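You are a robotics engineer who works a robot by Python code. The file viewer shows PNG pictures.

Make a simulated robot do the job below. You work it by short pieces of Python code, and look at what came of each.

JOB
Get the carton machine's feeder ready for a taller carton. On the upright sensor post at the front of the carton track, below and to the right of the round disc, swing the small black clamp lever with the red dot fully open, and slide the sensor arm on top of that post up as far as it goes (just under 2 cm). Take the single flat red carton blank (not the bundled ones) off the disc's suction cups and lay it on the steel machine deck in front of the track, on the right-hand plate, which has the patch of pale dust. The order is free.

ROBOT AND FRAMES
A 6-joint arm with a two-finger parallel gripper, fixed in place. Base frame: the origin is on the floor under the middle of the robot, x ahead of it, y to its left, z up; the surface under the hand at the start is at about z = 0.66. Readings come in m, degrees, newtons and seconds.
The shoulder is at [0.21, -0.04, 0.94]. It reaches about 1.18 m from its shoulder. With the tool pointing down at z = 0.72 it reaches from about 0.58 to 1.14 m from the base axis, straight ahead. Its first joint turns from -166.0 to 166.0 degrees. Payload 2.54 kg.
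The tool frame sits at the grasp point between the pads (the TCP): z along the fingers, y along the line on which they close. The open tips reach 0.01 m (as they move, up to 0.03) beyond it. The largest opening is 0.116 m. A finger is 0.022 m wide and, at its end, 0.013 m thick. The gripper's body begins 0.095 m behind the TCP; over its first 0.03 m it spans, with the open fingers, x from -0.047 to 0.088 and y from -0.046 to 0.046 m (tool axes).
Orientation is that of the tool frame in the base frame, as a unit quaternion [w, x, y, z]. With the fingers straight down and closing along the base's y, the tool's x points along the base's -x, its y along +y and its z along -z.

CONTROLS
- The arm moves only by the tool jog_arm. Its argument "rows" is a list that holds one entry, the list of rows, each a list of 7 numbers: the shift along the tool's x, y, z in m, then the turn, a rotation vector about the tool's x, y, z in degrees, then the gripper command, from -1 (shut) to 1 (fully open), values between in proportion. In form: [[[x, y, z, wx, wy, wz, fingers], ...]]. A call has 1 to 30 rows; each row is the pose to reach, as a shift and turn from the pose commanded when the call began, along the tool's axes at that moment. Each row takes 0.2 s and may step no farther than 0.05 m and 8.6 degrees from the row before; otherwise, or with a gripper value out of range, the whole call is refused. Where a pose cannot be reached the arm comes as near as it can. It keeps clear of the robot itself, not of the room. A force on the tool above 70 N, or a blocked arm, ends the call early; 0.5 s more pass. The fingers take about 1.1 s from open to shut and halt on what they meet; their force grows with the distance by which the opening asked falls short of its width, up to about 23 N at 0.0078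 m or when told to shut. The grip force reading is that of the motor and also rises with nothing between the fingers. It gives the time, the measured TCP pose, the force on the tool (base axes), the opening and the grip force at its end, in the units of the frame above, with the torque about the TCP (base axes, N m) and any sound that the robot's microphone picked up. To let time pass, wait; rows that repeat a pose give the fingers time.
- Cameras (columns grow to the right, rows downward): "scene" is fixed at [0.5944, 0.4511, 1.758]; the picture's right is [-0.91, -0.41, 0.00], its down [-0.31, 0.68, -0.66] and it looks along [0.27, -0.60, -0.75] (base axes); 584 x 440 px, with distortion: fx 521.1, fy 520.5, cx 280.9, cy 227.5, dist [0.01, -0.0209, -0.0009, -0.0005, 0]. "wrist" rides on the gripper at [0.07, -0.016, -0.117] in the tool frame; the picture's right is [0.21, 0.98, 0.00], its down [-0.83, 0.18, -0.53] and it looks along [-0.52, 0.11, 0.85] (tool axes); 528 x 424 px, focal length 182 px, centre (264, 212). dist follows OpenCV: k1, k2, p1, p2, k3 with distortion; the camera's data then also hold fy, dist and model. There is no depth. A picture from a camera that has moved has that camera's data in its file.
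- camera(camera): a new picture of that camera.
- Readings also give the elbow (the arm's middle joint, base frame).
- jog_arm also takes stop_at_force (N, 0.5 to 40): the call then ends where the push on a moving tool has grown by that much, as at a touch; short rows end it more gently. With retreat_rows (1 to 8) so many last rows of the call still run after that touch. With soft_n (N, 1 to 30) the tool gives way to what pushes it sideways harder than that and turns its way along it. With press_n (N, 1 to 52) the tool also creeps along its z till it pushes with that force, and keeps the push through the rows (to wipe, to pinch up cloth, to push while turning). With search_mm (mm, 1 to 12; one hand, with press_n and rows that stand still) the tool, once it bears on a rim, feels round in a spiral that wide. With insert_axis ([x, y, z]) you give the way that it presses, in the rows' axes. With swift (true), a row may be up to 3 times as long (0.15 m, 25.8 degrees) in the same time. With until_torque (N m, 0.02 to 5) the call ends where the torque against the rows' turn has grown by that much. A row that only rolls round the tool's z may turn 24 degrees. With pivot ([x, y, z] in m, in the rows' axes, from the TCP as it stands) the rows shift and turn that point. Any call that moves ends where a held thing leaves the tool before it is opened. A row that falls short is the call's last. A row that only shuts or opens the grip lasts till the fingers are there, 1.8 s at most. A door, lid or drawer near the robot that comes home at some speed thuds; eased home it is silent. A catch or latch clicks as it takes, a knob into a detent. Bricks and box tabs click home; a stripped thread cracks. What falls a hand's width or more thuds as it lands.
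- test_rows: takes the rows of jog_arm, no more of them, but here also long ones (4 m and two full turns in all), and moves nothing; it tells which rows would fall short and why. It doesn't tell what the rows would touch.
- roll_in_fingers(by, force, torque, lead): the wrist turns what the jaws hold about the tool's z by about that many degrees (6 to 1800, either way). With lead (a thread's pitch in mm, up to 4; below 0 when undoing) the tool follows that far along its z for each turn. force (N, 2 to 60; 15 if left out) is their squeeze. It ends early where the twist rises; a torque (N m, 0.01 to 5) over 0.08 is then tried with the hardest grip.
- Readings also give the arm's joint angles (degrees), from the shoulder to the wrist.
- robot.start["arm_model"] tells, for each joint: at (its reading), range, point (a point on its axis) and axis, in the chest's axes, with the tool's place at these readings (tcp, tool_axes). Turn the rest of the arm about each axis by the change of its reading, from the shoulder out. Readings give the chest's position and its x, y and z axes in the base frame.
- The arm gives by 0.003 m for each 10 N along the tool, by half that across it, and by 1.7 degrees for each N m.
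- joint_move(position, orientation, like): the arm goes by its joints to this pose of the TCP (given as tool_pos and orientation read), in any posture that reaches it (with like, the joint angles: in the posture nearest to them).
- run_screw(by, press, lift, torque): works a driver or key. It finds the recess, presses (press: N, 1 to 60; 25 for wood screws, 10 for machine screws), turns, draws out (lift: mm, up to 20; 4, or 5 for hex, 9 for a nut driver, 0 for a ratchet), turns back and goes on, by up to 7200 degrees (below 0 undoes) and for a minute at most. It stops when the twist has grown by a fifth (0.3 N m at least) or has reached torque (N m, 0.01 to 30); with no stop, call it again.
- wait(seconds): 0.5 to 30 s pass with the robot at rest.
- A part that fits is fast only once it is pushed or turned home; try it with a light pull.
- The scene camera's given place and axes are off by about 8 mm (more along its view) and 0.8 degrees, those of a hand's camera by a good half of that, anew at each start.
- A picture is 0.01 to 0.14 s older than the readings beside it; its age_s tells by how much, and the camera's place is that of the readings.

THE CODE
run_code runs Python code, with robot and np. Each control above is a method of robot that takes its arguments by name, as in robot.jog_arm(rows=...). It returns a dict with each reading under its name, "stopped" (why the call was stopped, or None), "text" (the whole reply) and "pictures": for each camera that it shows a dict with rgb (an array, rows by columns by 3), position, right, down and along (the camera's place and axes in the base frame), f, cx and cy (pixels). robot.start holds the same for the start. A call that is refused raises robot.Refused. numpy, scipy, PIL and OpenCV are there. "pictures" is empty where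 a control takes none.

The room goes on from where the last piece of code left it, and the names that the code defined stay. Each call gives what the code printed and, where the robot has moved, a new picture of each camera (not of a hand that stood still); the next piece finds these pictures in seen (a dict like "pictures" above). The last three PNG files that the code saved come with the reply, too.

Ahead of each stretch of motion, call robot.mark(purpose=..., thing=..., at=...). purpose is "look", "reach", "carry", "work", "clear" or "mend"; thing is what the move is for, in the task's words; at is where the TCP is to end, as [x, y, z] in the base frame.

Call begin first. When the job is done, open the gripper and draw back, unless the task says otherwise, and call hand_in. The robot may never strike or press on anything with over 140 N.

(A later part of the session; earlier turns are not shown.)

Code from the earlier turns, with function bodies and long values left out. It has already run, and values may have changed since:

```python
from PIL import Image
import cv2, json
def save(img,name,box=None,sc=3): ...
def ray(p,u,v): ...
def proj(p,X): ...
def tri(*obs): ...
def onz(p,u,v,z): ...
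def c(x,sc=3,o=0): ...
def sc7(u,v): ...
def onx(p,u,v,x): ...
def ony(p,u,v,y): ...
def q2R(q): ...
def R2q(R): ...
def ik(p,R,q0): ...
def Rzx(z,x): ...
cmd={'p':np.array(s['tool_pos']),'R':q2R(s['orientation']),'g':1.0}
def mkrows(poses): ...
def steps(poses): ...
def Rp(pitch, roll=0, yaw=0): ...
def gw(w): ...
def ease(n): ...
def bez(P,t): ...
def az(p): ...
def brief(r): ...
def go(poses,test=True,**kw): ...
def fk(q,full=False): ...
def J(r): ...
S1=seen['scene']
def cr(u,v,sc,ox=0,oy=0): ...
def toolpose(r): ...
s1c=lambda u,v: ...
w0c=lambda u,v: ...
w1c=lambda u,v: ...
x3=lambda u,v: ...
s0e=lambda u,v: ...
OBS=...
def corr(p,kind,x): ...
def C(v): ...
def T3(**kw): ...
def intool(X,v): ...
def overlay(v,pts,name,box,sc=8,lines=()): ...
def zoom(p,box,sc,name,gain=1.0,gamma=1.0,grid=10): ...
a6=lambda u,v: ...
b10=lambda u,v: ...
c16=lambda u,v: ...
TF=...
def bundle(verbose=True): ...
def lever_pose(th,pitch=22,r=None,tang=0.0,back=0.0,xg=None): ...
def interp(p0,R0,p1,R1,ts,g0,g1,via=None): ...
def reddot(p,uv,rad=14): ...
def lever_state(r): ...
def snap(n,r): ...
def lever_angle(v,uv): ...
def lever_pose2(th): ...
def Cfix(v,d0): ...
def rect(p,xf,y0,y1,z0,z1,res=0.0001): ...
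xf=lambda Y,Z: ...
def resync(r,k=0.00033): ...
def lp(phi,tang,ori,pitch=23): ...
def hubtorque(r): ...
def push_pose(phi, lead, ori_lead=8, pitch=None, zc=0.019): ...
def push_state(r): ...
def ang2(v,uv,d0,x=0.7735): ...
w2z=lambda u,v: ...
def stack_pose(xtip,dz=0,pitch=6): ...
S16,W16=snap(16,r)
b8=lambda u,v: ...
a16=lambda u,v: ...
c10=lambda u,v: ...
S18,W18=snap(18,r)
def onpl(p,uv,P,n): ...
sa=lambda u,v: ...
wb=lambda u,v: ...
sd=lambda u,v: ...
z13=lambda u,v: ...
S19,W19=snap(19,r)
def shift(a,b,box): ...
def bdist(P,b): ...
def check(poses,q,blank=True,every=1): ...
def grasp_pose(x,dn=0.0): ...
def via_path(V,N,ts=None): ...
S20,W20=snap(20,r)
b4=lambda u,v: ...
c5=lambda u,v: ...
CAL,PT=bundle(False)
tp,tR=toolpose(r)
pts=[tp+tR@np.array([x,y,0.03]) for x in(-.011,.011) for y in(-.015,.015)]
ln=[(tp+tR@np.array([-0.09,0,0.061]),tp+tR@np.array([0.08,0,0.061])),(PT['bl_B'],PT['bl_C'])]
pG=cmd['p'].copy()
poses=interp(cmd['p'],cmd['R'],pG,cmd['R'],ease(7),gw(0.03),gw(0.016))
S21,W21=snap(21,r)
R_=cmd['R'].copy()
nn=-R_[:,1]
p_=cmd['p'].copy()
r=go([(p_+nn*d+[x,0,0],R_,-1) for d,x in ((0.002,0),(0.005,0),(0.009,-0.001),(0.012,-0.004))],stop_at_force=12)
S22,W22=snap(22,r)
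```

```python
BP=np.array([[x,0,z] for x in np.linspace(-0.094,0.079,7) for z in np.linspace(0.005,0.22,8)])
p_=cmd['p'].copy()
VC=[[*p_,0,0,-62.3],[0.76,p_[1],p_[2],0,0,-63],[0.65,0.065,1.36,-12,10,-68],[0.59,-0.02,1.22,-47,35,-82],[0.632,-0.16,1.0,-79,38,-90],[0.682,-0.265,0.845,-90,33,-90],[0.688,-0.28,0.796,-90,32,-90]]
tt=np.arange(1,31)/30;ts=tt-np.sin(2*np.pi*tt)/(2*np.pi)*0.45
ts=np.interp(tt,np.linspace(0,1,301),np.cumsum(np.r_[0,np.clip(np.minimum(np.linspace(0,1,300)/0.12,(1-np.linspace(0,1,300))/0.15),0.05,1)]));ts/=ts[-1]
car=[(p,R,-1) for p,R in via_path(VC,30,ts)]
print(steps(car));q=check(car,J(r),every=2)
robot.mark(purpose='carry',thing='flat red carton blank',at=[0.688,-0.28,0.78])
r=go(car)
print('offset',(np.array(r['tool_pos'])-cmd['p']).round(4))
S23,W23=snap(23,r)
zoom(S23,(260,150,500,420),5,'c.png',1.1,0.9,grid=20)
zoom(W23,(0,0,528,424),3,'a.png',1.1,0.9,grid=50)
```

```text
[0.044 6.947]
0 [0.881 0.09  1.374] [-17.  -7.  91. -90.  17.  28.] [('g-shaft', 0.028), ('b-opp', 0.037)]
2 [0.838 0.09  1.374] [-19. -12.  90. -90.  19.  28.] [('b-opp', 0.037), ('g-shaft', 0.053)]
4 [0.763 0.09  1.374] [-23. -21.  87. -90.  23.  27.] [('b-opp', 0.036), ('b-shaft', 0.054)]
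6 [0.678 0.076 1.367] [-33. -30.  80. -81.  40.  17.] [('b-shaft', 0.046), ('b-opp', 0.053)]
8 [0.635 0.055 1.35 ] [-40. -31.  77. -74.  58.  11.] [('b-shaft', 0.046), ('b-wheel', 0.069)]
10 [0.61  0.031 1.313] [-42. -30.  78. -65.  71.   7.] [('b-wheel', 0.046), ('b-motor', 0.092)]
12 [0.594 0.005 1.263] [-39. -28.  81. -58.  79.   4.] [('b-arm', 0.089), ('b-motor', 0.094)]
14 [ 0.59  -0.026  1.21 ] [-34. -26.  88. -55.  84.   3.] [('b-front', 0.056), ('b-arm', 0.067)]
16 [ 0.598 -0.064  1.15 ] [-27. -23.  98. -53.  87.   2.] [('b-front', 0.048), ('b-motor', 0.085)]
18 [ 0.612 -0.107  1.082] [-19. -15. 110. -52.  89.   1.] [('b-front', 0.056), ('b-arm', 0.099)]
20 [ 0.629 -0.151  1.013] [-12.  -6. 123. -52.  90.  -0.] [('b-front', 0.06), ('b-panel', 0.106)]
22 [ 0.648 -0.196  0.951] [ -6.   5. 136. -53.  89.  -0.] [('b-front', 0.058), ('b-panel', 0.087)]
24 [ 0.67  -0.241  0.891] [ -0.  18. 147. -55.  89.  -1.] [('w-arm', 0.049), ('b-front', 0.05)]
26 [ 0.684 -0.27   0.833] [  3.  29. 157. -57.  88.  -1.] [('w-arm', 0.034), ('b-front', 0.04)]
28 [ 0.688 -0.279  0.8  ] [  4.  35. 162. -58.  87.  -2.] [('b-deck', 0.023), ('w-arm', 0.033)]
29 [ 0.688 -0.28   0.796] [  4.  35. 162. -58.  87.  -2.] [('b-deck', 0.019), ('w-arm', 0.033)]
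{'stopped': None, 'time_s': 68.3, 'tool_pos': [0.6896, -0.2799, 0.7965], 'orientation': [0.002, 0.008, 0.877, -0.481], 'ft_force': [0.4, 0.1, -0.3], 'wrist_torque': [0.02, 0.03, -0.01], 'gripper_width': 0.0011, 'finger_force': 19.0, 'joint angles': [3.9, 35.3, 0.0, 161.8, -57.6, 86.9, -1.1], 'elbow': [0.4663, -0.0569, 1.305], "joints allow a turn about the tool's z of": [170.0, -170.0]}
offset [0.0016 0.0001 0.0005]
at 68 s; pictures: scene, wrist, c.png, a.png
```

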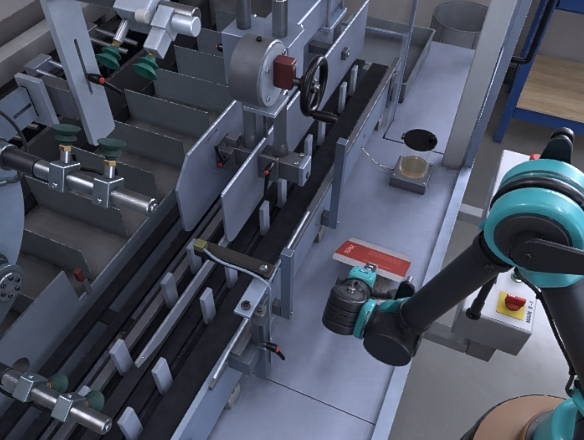

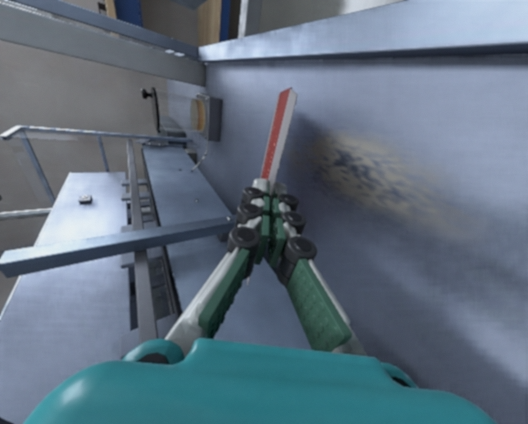

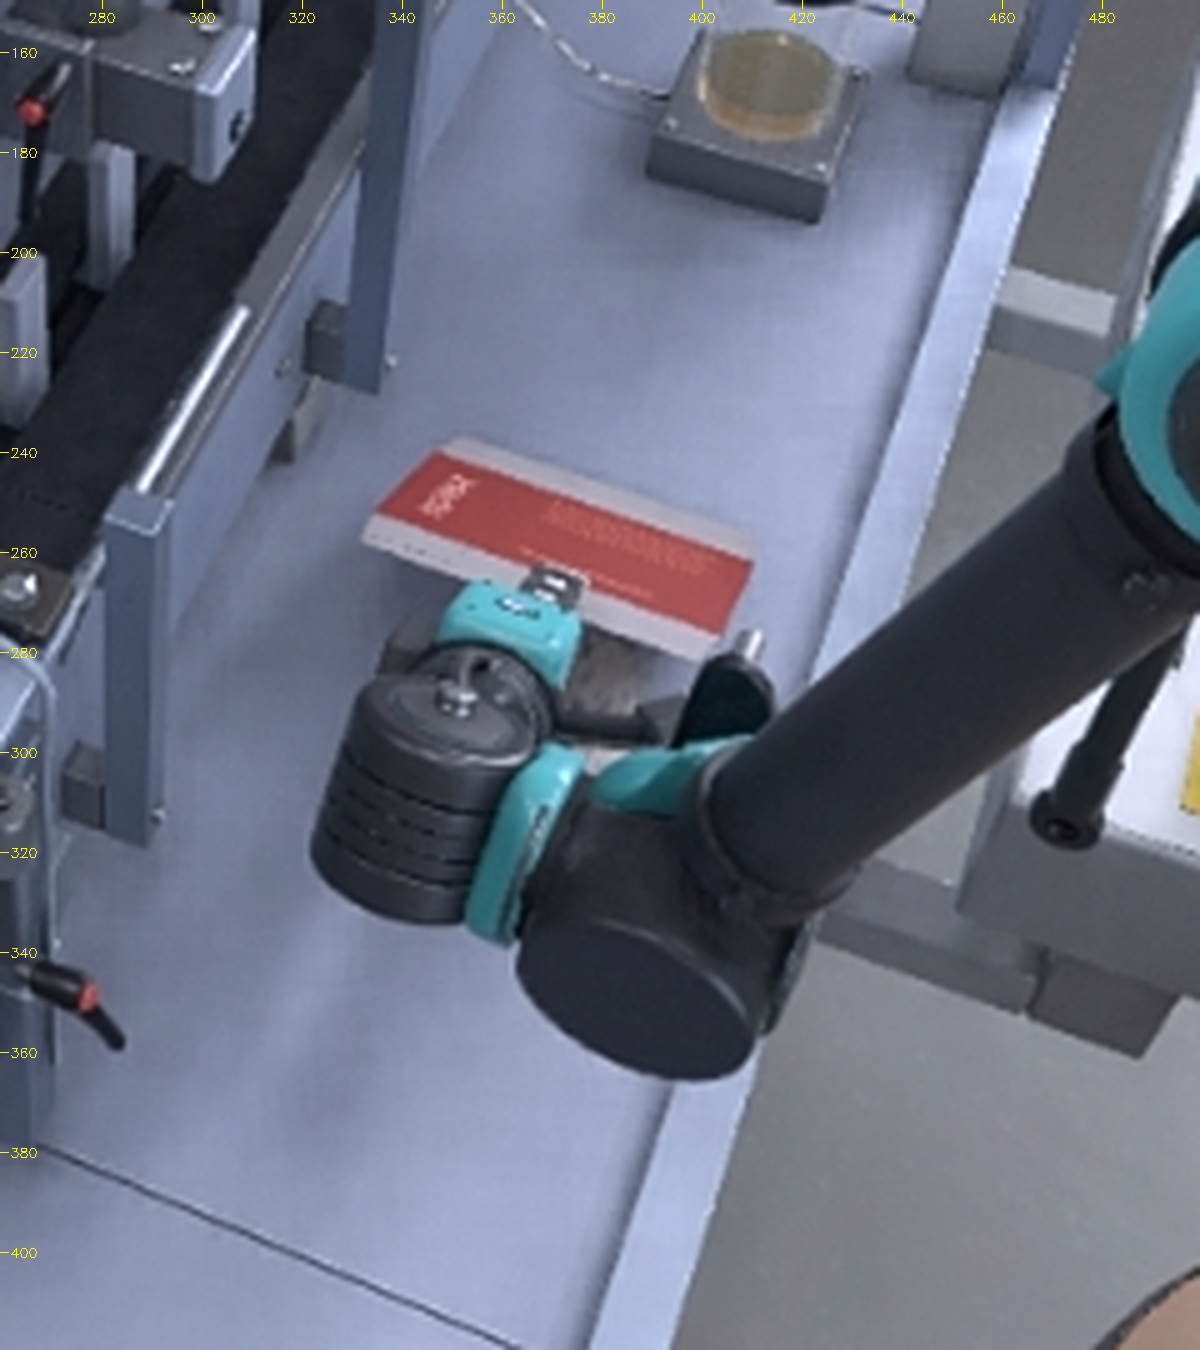

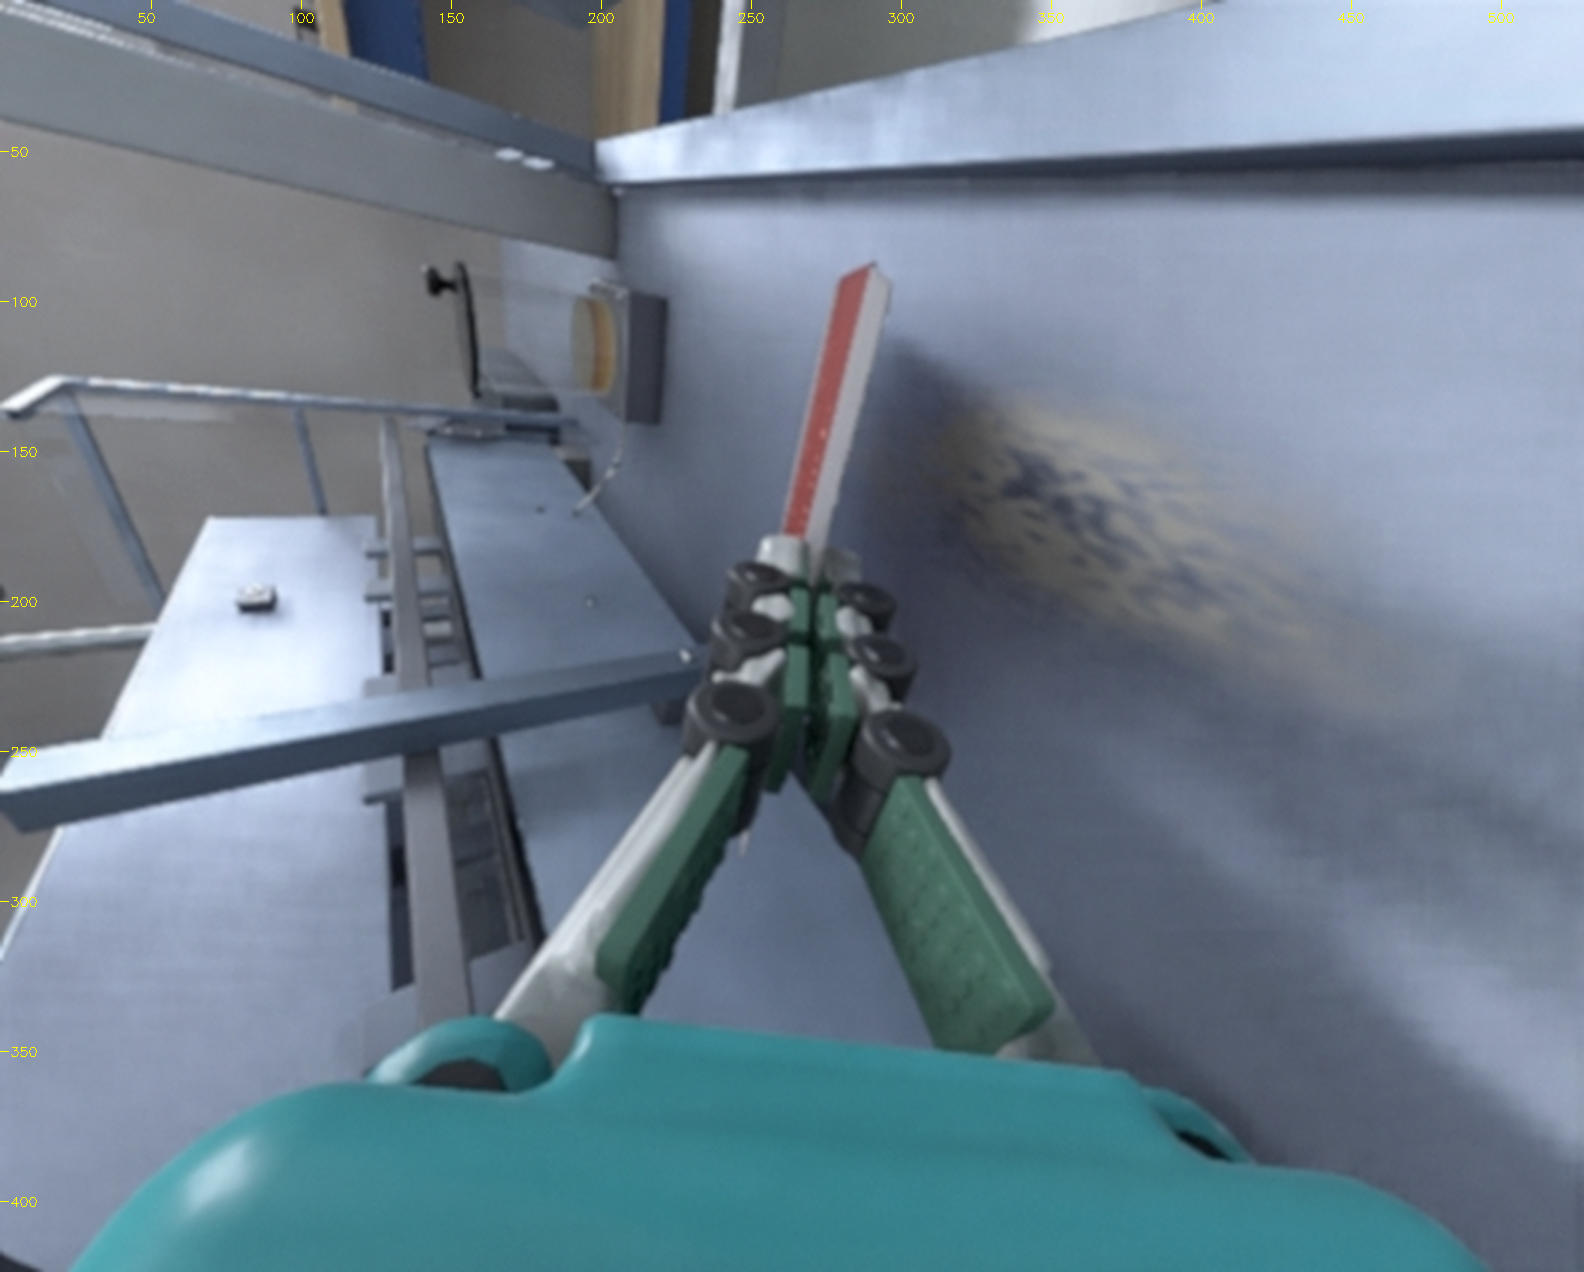

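```python
def planeimg(p,z):
    X,Y=np.meshgrid(np.arange(0.635,0.715,0.001),np.arange(-0.40,-0.22,0.001));P=np.stack([X,Y,np.full_like(X,z)],-1).reshape(-1,3)
    D=P-p['position'];cam=np.c_[D@p['right'],D@p['down'],D@p['along']]
    K=np.array([[p['f'],0,p['cx']],[0,p.get('fy',p['f']),p['cy']],[0,0,1]])
    uv=cv2.projectPoints(cam,np.zeros(3),np.zeros(3),K,np.array(p.get('dist',np.zeros(5)),float))[0].reshape(*X.shape,2).astype('f4')
    a=cv2.remap(p['rgb'],uv[...,0],uv[...,1],cv2.INTER_CUBIC).astype('f4');g=np.log(a[...,0]+5)-np.log(a[...,2]+5)
    return cv2.GaussianBlur(g,(0,0),1.5)-cv2.GaussianBlur(g,(0,0),12)
for other in ('S0','W1','W15','W0'):
    out=[]
    for z in np.arange(0.648,0.674,0.002):
        A_,B_=planeimg(C('W23'),z),planeimg(C(other),z)
        out.append(max(np.corrcoef(A_[:,4:-4].ravel(),np.roll(B_,k,1)[:,4:-4].ravel())[0,1] for k in range(-3,4)))
    print(other,np.round(out,2),0.648+0.002*np.argmax(out))
tp,tR=toolpose(r);print('far edge',[(tp+tR@np.array([x,0.002,0.2195])).round(4) for x in(-0.09,0.07)])
print(T3(W23=x3(667,298),S23=cr(820,222,5,260,150)),T3(W23=x3(660,422),S23=cr(647,172,5,260,150)))
```

```text
S0 [0.92 0.93 0.94 0.95 0.96 0.96 0.96 0.96 0.95 0.94 0.94 0.92 0.9  0.88] 0.66
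W1 [0.92 0.95 0.96 0.96 0.95 0.93 0.89 0.85 0.8  0.76 0.72 0.68 0.65 0.62] 0.654
W15 [0.59 0.67 0.75 0.83 0.91 0.96 0.97 0.94 0.88 0.8  0.7  0.56 0.45 0.38] 0.66
W0 [0.7  0.73 0.75 0.77 0.79 0.81 0.82 0.83 0.84 0.83 0.79 0.75 0.68 0.61] 0.664
far edge [array([ 0.7787, -0.465 ,  0.6778]), array([ 0.6187, -0.4631,  0.676 ])]
(array([ 0.6476, -0.7297,  0.6599]), [0.0013, 0.0013]) (array([ 0.7549, -0.7333,  0.6563]), [0.0024, 0.0024])
at 68 s; pictures: none, as the robot has not moved
```

```python
p_=cmd['p'].copy();R_=cmd['R'].copy();LB=0.2145
poses=[(p_+[0,0,-d],R_,-1) for d in (0.004,0.009,0.0135,0.0155)]+[(p_+[0,0,-0.0155],R_,gw(0.014))]
pl=poses[-1][0];Fy=(pl+R_@np.array([0,0,0.2195]))[1];Fp=np.array([pl[0],Fy,0.6605])
N0=pl+R_@np.array([0,0.007,0.005]);a0=np.degrees(np.arctan2(N0[2]-Fp[2],N0[1]-Fp[1]));print(a0,np.linalg.norm(N0-Fp))
for t in ease(12):
    al=np.radians(a0+(7.0-a0)*t);pi=32+23*t;w=0.014+0.016*min(1,t*1.6);zc=0.005+0.006*t
    R=Rp(pi,-90,-90);Nn=Fp+LB*np.array([0,np.cos(al),np.sin(al)])
    poses.append((Nn-R@np.array([0,w/2,zc]),R,gw(w)))
pe,Re,_=poses[-1];print(steps(poses),pe,'lowest finger corner',(pe+Re@np.array([0,0.028,0.031]))[2])
q=check(poses,J(r),blank=False,every=3)
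robot.mark(purpose='carry',thing='flat red carton blank',at=pe.tolist())
r=go(poses)
print('offset',(np.array(r['tool_pos'])-cmd['p']).round(4))
S24,W24=snap(24,r)
zoom(S24,(260,180,480,400),5,'c.png',1.1,0.9,grid=20)
zoom(W24,(100,0,428,330),4,'a.png',1.1,0.9,grid=50)
```

```text
30.97388198933777 0.21648626174068708
[0.011 3.381] [ 0.688      -0.25922335  0.70425529] lowest finger corner 0.6628014396020607
0 [ 0.688 -0.28   0.792] [  4.  36. 163. -58.  87.  -2.] [('w-arm', 0.033), ('w-lever', 0.041)]
3 [ 0.688 -0.28   0.781] [  4.  38. 165. -58.  87.  -2.] [('w-arm', 0.033), ('w-lever', 0.039)]
6 [ 0.688 -0.279  0.776] [  4.  38. 165. -57.  87.  -2.] [('w-arm', 0.034), ('w-lever', 0.041)]
9 [ 0.688 -0.27   0.756] [  5.  37. 164. -50.  86.  -3.] [('w-arm', 0.037), ('w-lever', 0.047)]
12 [ 0.688 -0.262  0.723] [  8.  38. 164. -40.  85.  -6.] [('g-deck', 0.035), ('w-arm', 0.048)]
15 [ 0.688 -0.259  0.706] [  9.  39. 165. -35.  85.  -7.] [('g-deck', 0.019), ('w-front', 0.055)]
16 [ 0.688 -0.259  0.704] [  9.  39. 165. -35.  85.  -8.] [('g-deck', 0.017), ('w-front', 0.055)]
{'stopped': None, 'time_s': 72.2, 'tool_pos': [0.6908, -0.2577, 0.7028], 'orientation': [0.004, 0.006, 0.954, -0.301], 'ft_force': [0.0, 0.8, 0.0], 'wrist_torque': [-0.01, 0.01, 0.0], 'gripper_width': 0.0302, 'finger_force': 0.2, 'joint angles': [9.2, 39.1, 0.0, 164.6, -34.6, 84.5, -6.8], 'elbow': [0.4875, -0.0854, 1.2854], "joints allow a turn about the tool's z of": [180.0, -160.0]}
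offset [ 0.0028  0.0015 -0.0015]
at 72 s; pictures: scene, wrist, c.png, a.png
```

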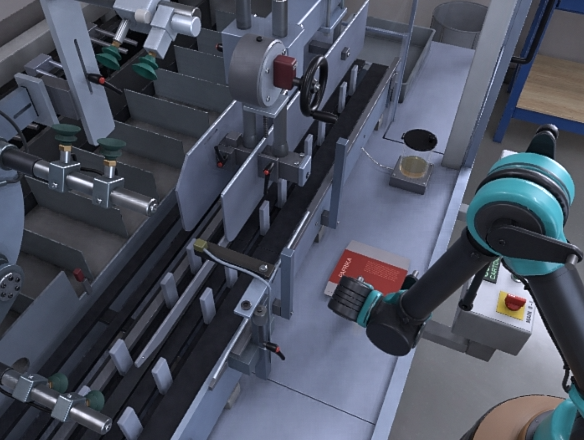

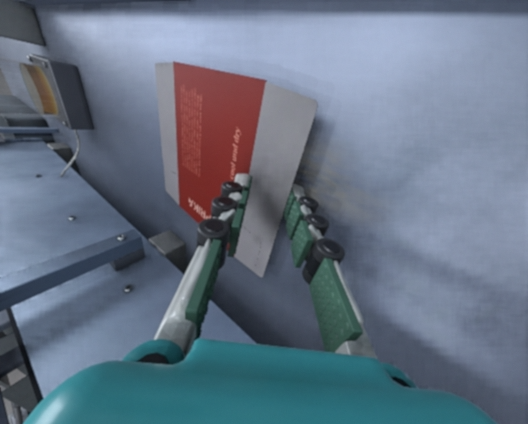

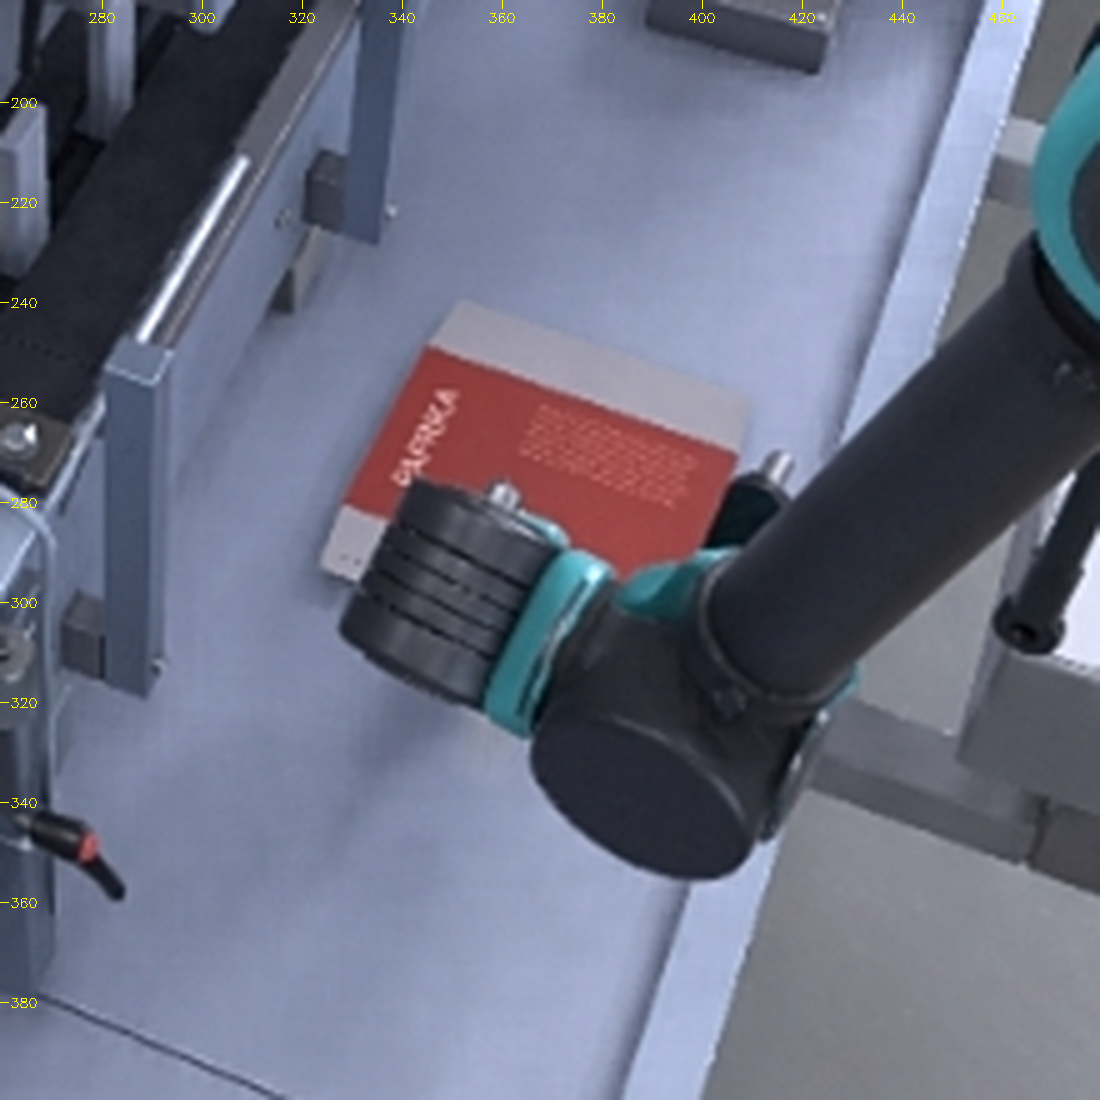

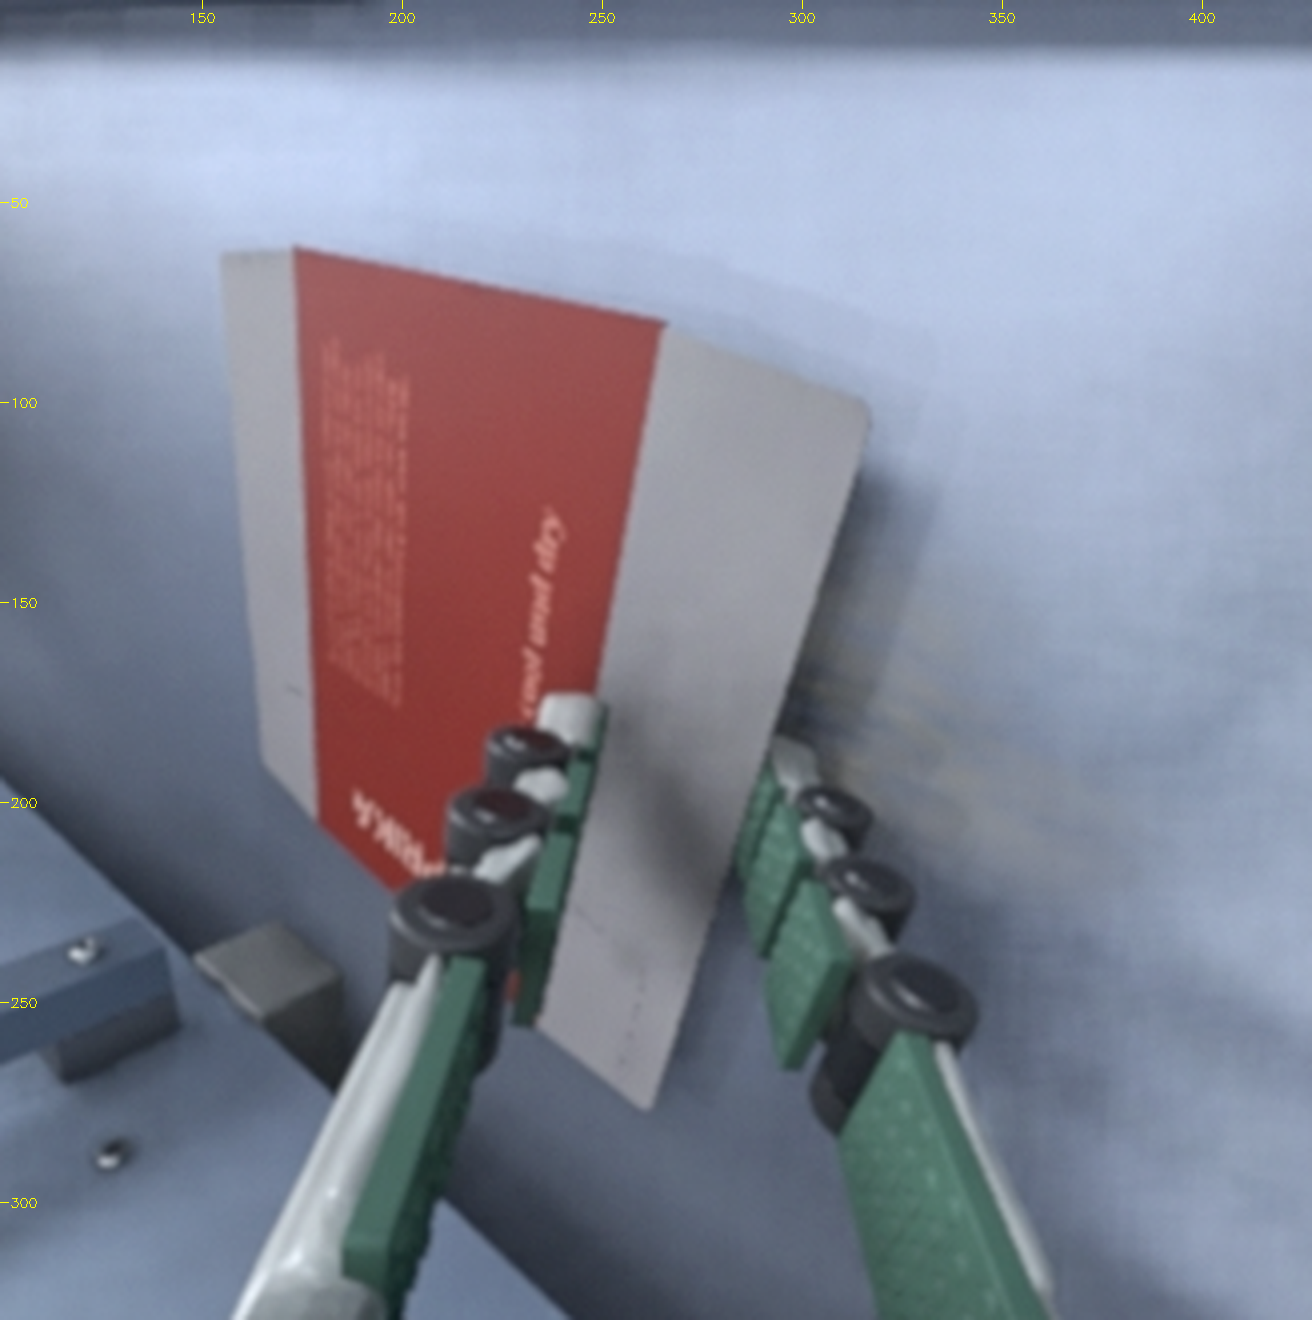

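```python
p_=cmd['p'].copy()
poses=[(p_+[0,dy,dz],Rp(55+dp,-90,-90),gw(0.03)) for dy,dz,dp in ((0.003,0.0005,0),(0.009,0.001,0.5),(0.017,0.0015,1),(0.027,0.003,1.5),(0.037,0.007,2))]
a=poses[-1][0];pe=np.array([0.655,-0.215,0.86])
for t in (0.1,0.23,0.38,0.54,0.69,0.82,0.92,0.98,1.0):
    poses.append((bez([a,a+[-0.003,0.02,0.04],pe],t),Rp(57+8*t,-90,-90),gw(0.03+0.086*t)))
print(steps(poses));q=check(poses,J(r),blank=False,every=3)
robot.mark(purpose='clear',thing='flat red carton blank',at=pe.tolist())
r=go(poses)
S25,W25=snap(25,r)
zoom(S25,(180,180,480,400),5,'c.png',1.1,0.9,grid=20)
zoom(W25,(0,0,528,424),3,'a.png',1.1,0.9,grid=50)
print('cap screw shift',shift(S1,S25,(239,304,253,317)),'lever shift since its stop',shift(S16,S25,(275,348,288,362)))
```

```text
[0.025 1.28 ]
0 [ 0.688 -0.256  0.705] [  9.  39. 165. -35.  85.  -7.] [('g-deck', 0.018), ('w-arm', 0.054)]
3 [ 0.688 -0.232  0.707] [  7.  38. 164. -33.  86.  -6.] [('g-deck', 0.021), ('w-arm', 0.044)]
6 [ 0.685 -0.215  0.733] [  6.  33. 160. -31.  87.  -5.] [('w-arm', 0.042), ('g-deck', 0.048)]
9 [ 0.671 -0.21   0.799] [  7.  21. 149. -27.  87.  -6.] [('w-arm', 0.059), ('w-front', 0.072)]
12 [ 0.656 -0.215  0.856] [  9.  12. 139. -25.  86.  -8.] [('w-arm', 0.078), ('w-front', 0.089)]
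13 [ 0.655 -0.215  0.86 ] [  9.  11. 138. -25.  86.  -8.] [('w-arm', 0.08), ('w-front', 0.091)]
{'stopped': None, 'time_s': 75.5, 'tool_pos': [0.6569, -0.2145, 0.8598], 'orientation': [0.003, 0.004, 0.977, -0.215], 'ft_force': [0.4, -0.8, 0.3], 'wrist_torque': [0.04, 0.0, 0.0], 'gripper_width': 0.1145, 'finger_force': 0.0, 'joint angles': [9.1, 11.3, 0.0, 138.1, -24.6, 85.9, -7.7], 'elbow': [0.2947, -0.0534, 1.376], "joints allow a turn about the tool's z of": [180.0, -160.0]}
cap screw shift (np.float64(-0.5), np.float64(-5.75), np.float32(0.98)) lever shift since its stop (np.float64(0.0), np.float64(0.0), np.float32(1.0))
at 75 s; pictures: scene, wrist, c.png, a.png
```

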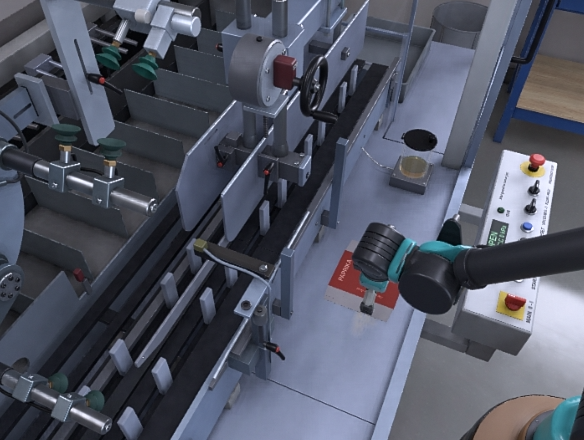

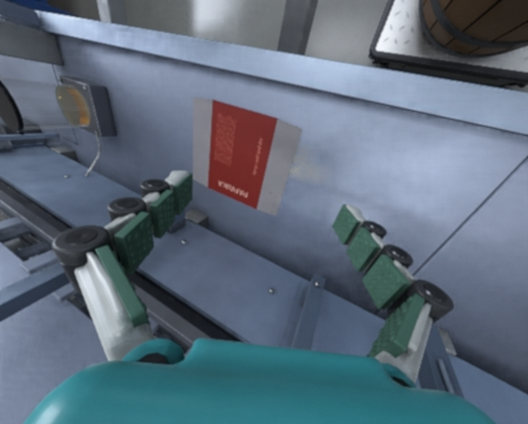

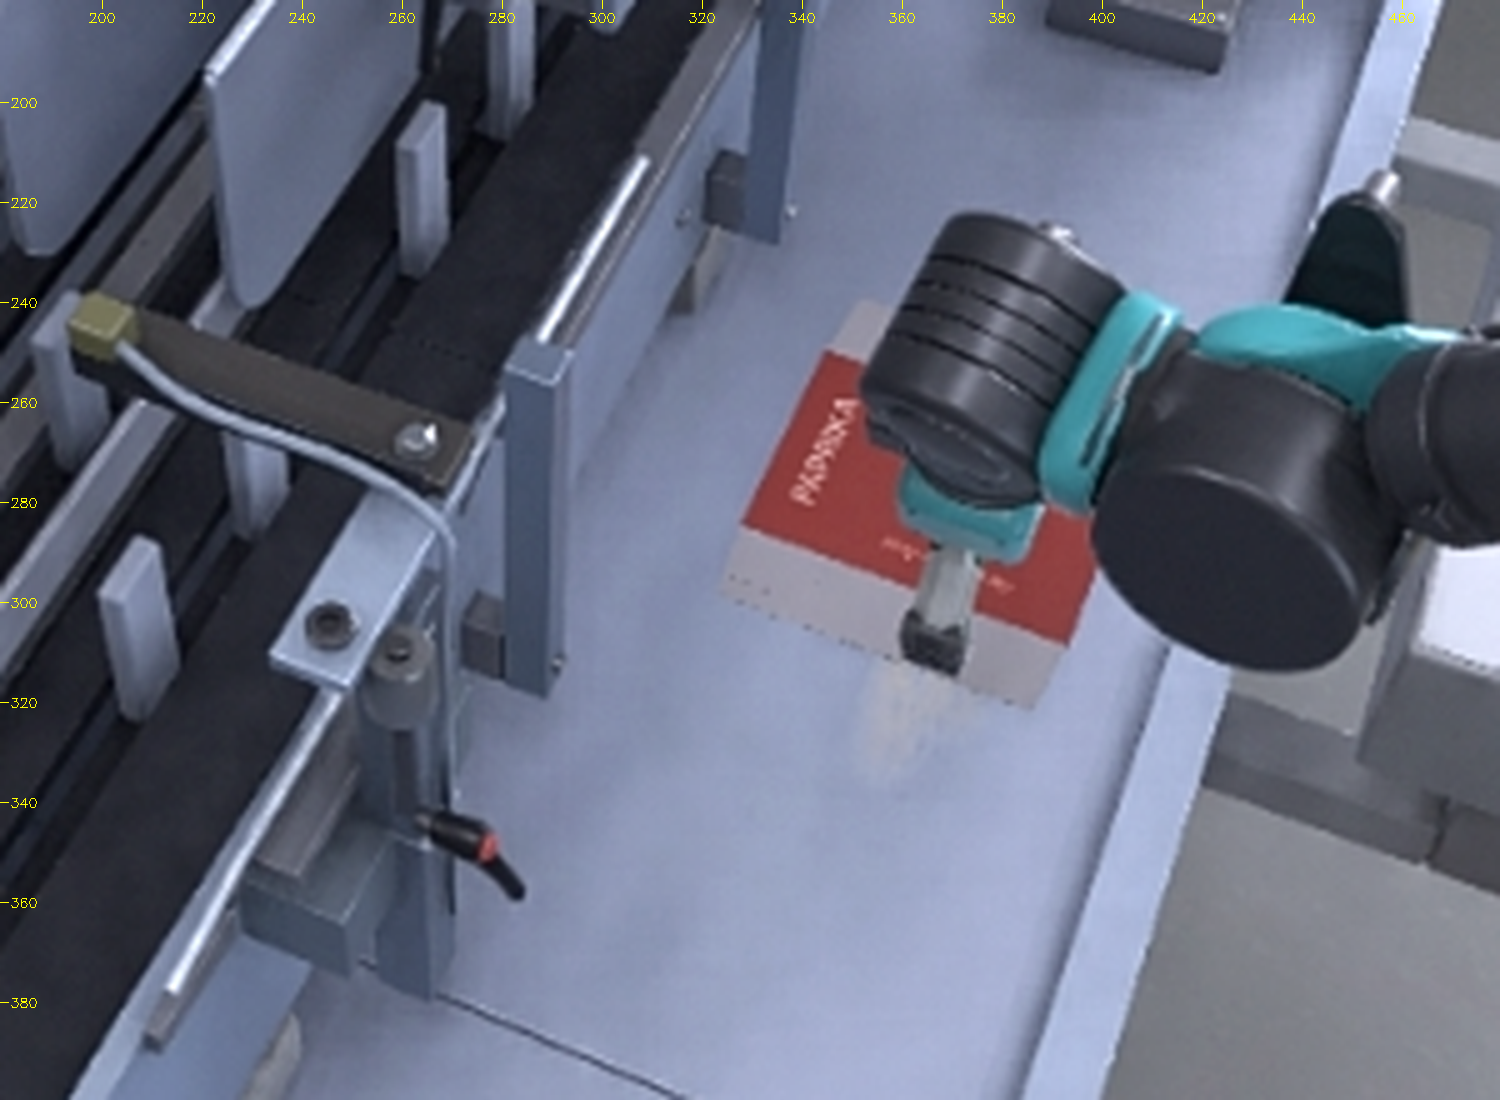

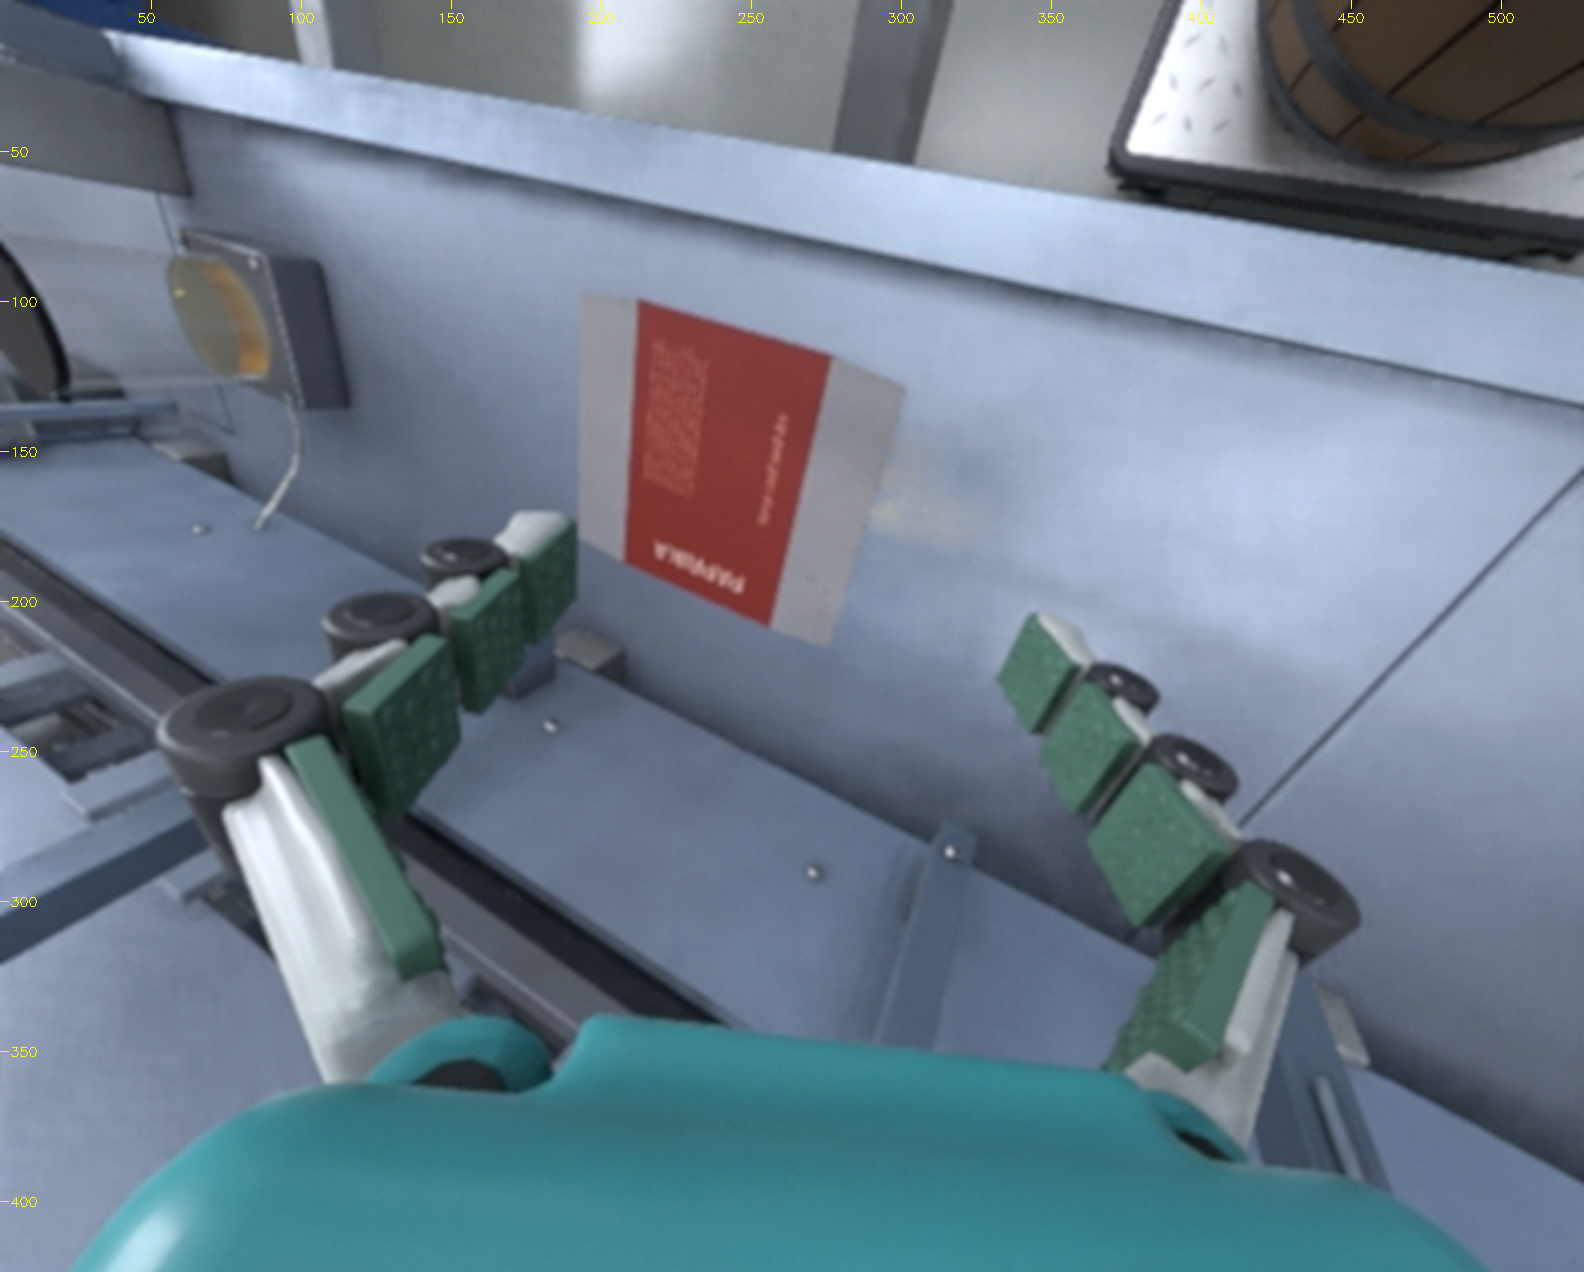

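```python
def ecc(a,b,box):
    g=lambda p:cv2.cvtColor(p['rgb'],cv2.COLOR_RGB2GRAY).astype('f4')
    x0,y0,x1,y1=box;M=np.array([[1,0,x0],[0,1,y0]],'f4')
    cc,M=cv2.findTransformECC(g(a)[y0:y1,x0:x1].copy(),g(b),M,cv2.MOTION_TRANSLATION,(3,100,1e-6),None,1);return (M[:,2]-[x0,y0]).round(2),round(cc,3)
for nm,p in (('19',S19),('20',S20),('22',S22),('23',S23),('24',S24),('25',S25)):
    print(nm,ecc(S18,p,(232,298,254,318)),ecc(S18,p,(193,238,212,252)),ecc(S16,p,(274,344,288,362)))
print('blank corners',[onz(C('W25'),*x3(*a),0.661) for a in((582,293),(906,388),(828,646),(580,543))])
d=np.abs(cv2.GaussianBlur(S25['rgb'],(0,0),1).astype(int)-cv2.GaussianBlur(S1['rgb'],(0,0),1).astype(int)).sum(2)
Image.fromarray(np.clip(d*2,0,255).astype('u1')).resize((1168,880)).save('a.png')
```

```text
19 (array([-0.02,  0.08]), 0.997) (array([0.05, 0.15]), 0.992) (array([0.02, 0.  ]), 0.999)
20 (array([-0.02,  0.12]), 0.995) (array([0.05, 0.11]), 0.993) (array([-0.03, -0.  ]), 0.999)
22 (array([-0.01,  0.11]), 0.996) (array([0.05, 0.11]), 0.994) (array([ 0.02, -0.  ]), 0.999)
23 (array([-0.01,  0.08]), 0.996) (array([0.02, 0.13]), 0.99) (array([-0.08, -0.04]), 0.984)
24 (array([-0.01,  0.08]), 0.996) (array([-0.01,  0.12]), 0.992) (array([-0.05,  0.  ]), 0.99)
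25 (array([-0.03,  0.07]), 0.996) (array([-0.02,  0.11]), 0.99) (array([-0.05, -0.05]), 0.997)
blank corners [array([ 0.6194, -0.4693,  0.661 ]), array([ 0.6213, -0.2542,  0.661 ]), array([ 0.786 , -0.2557,  0.661 ]), array([ 0.7895, -0.4709,  0.661 ])]
at 75 s; pictures: a.png
```

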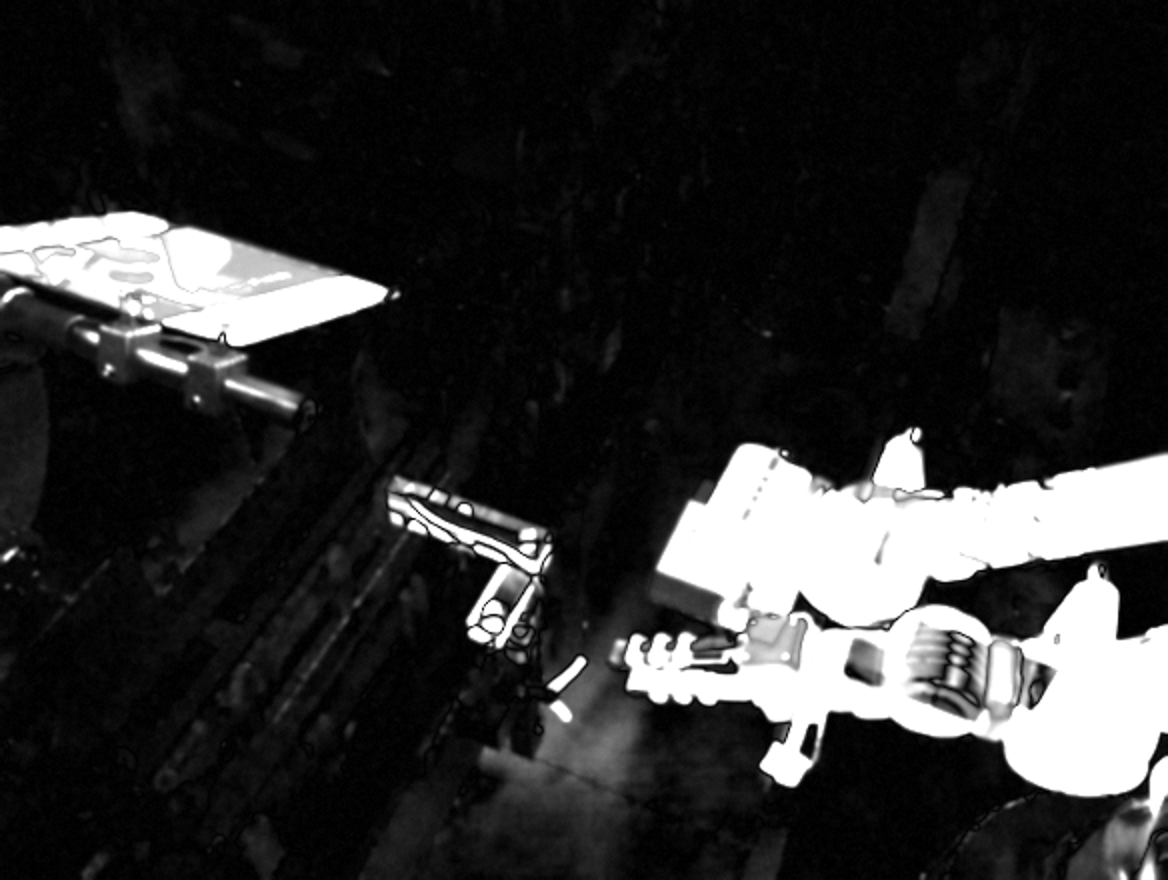

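Request:
hand_in()

```text
Handed in.
```

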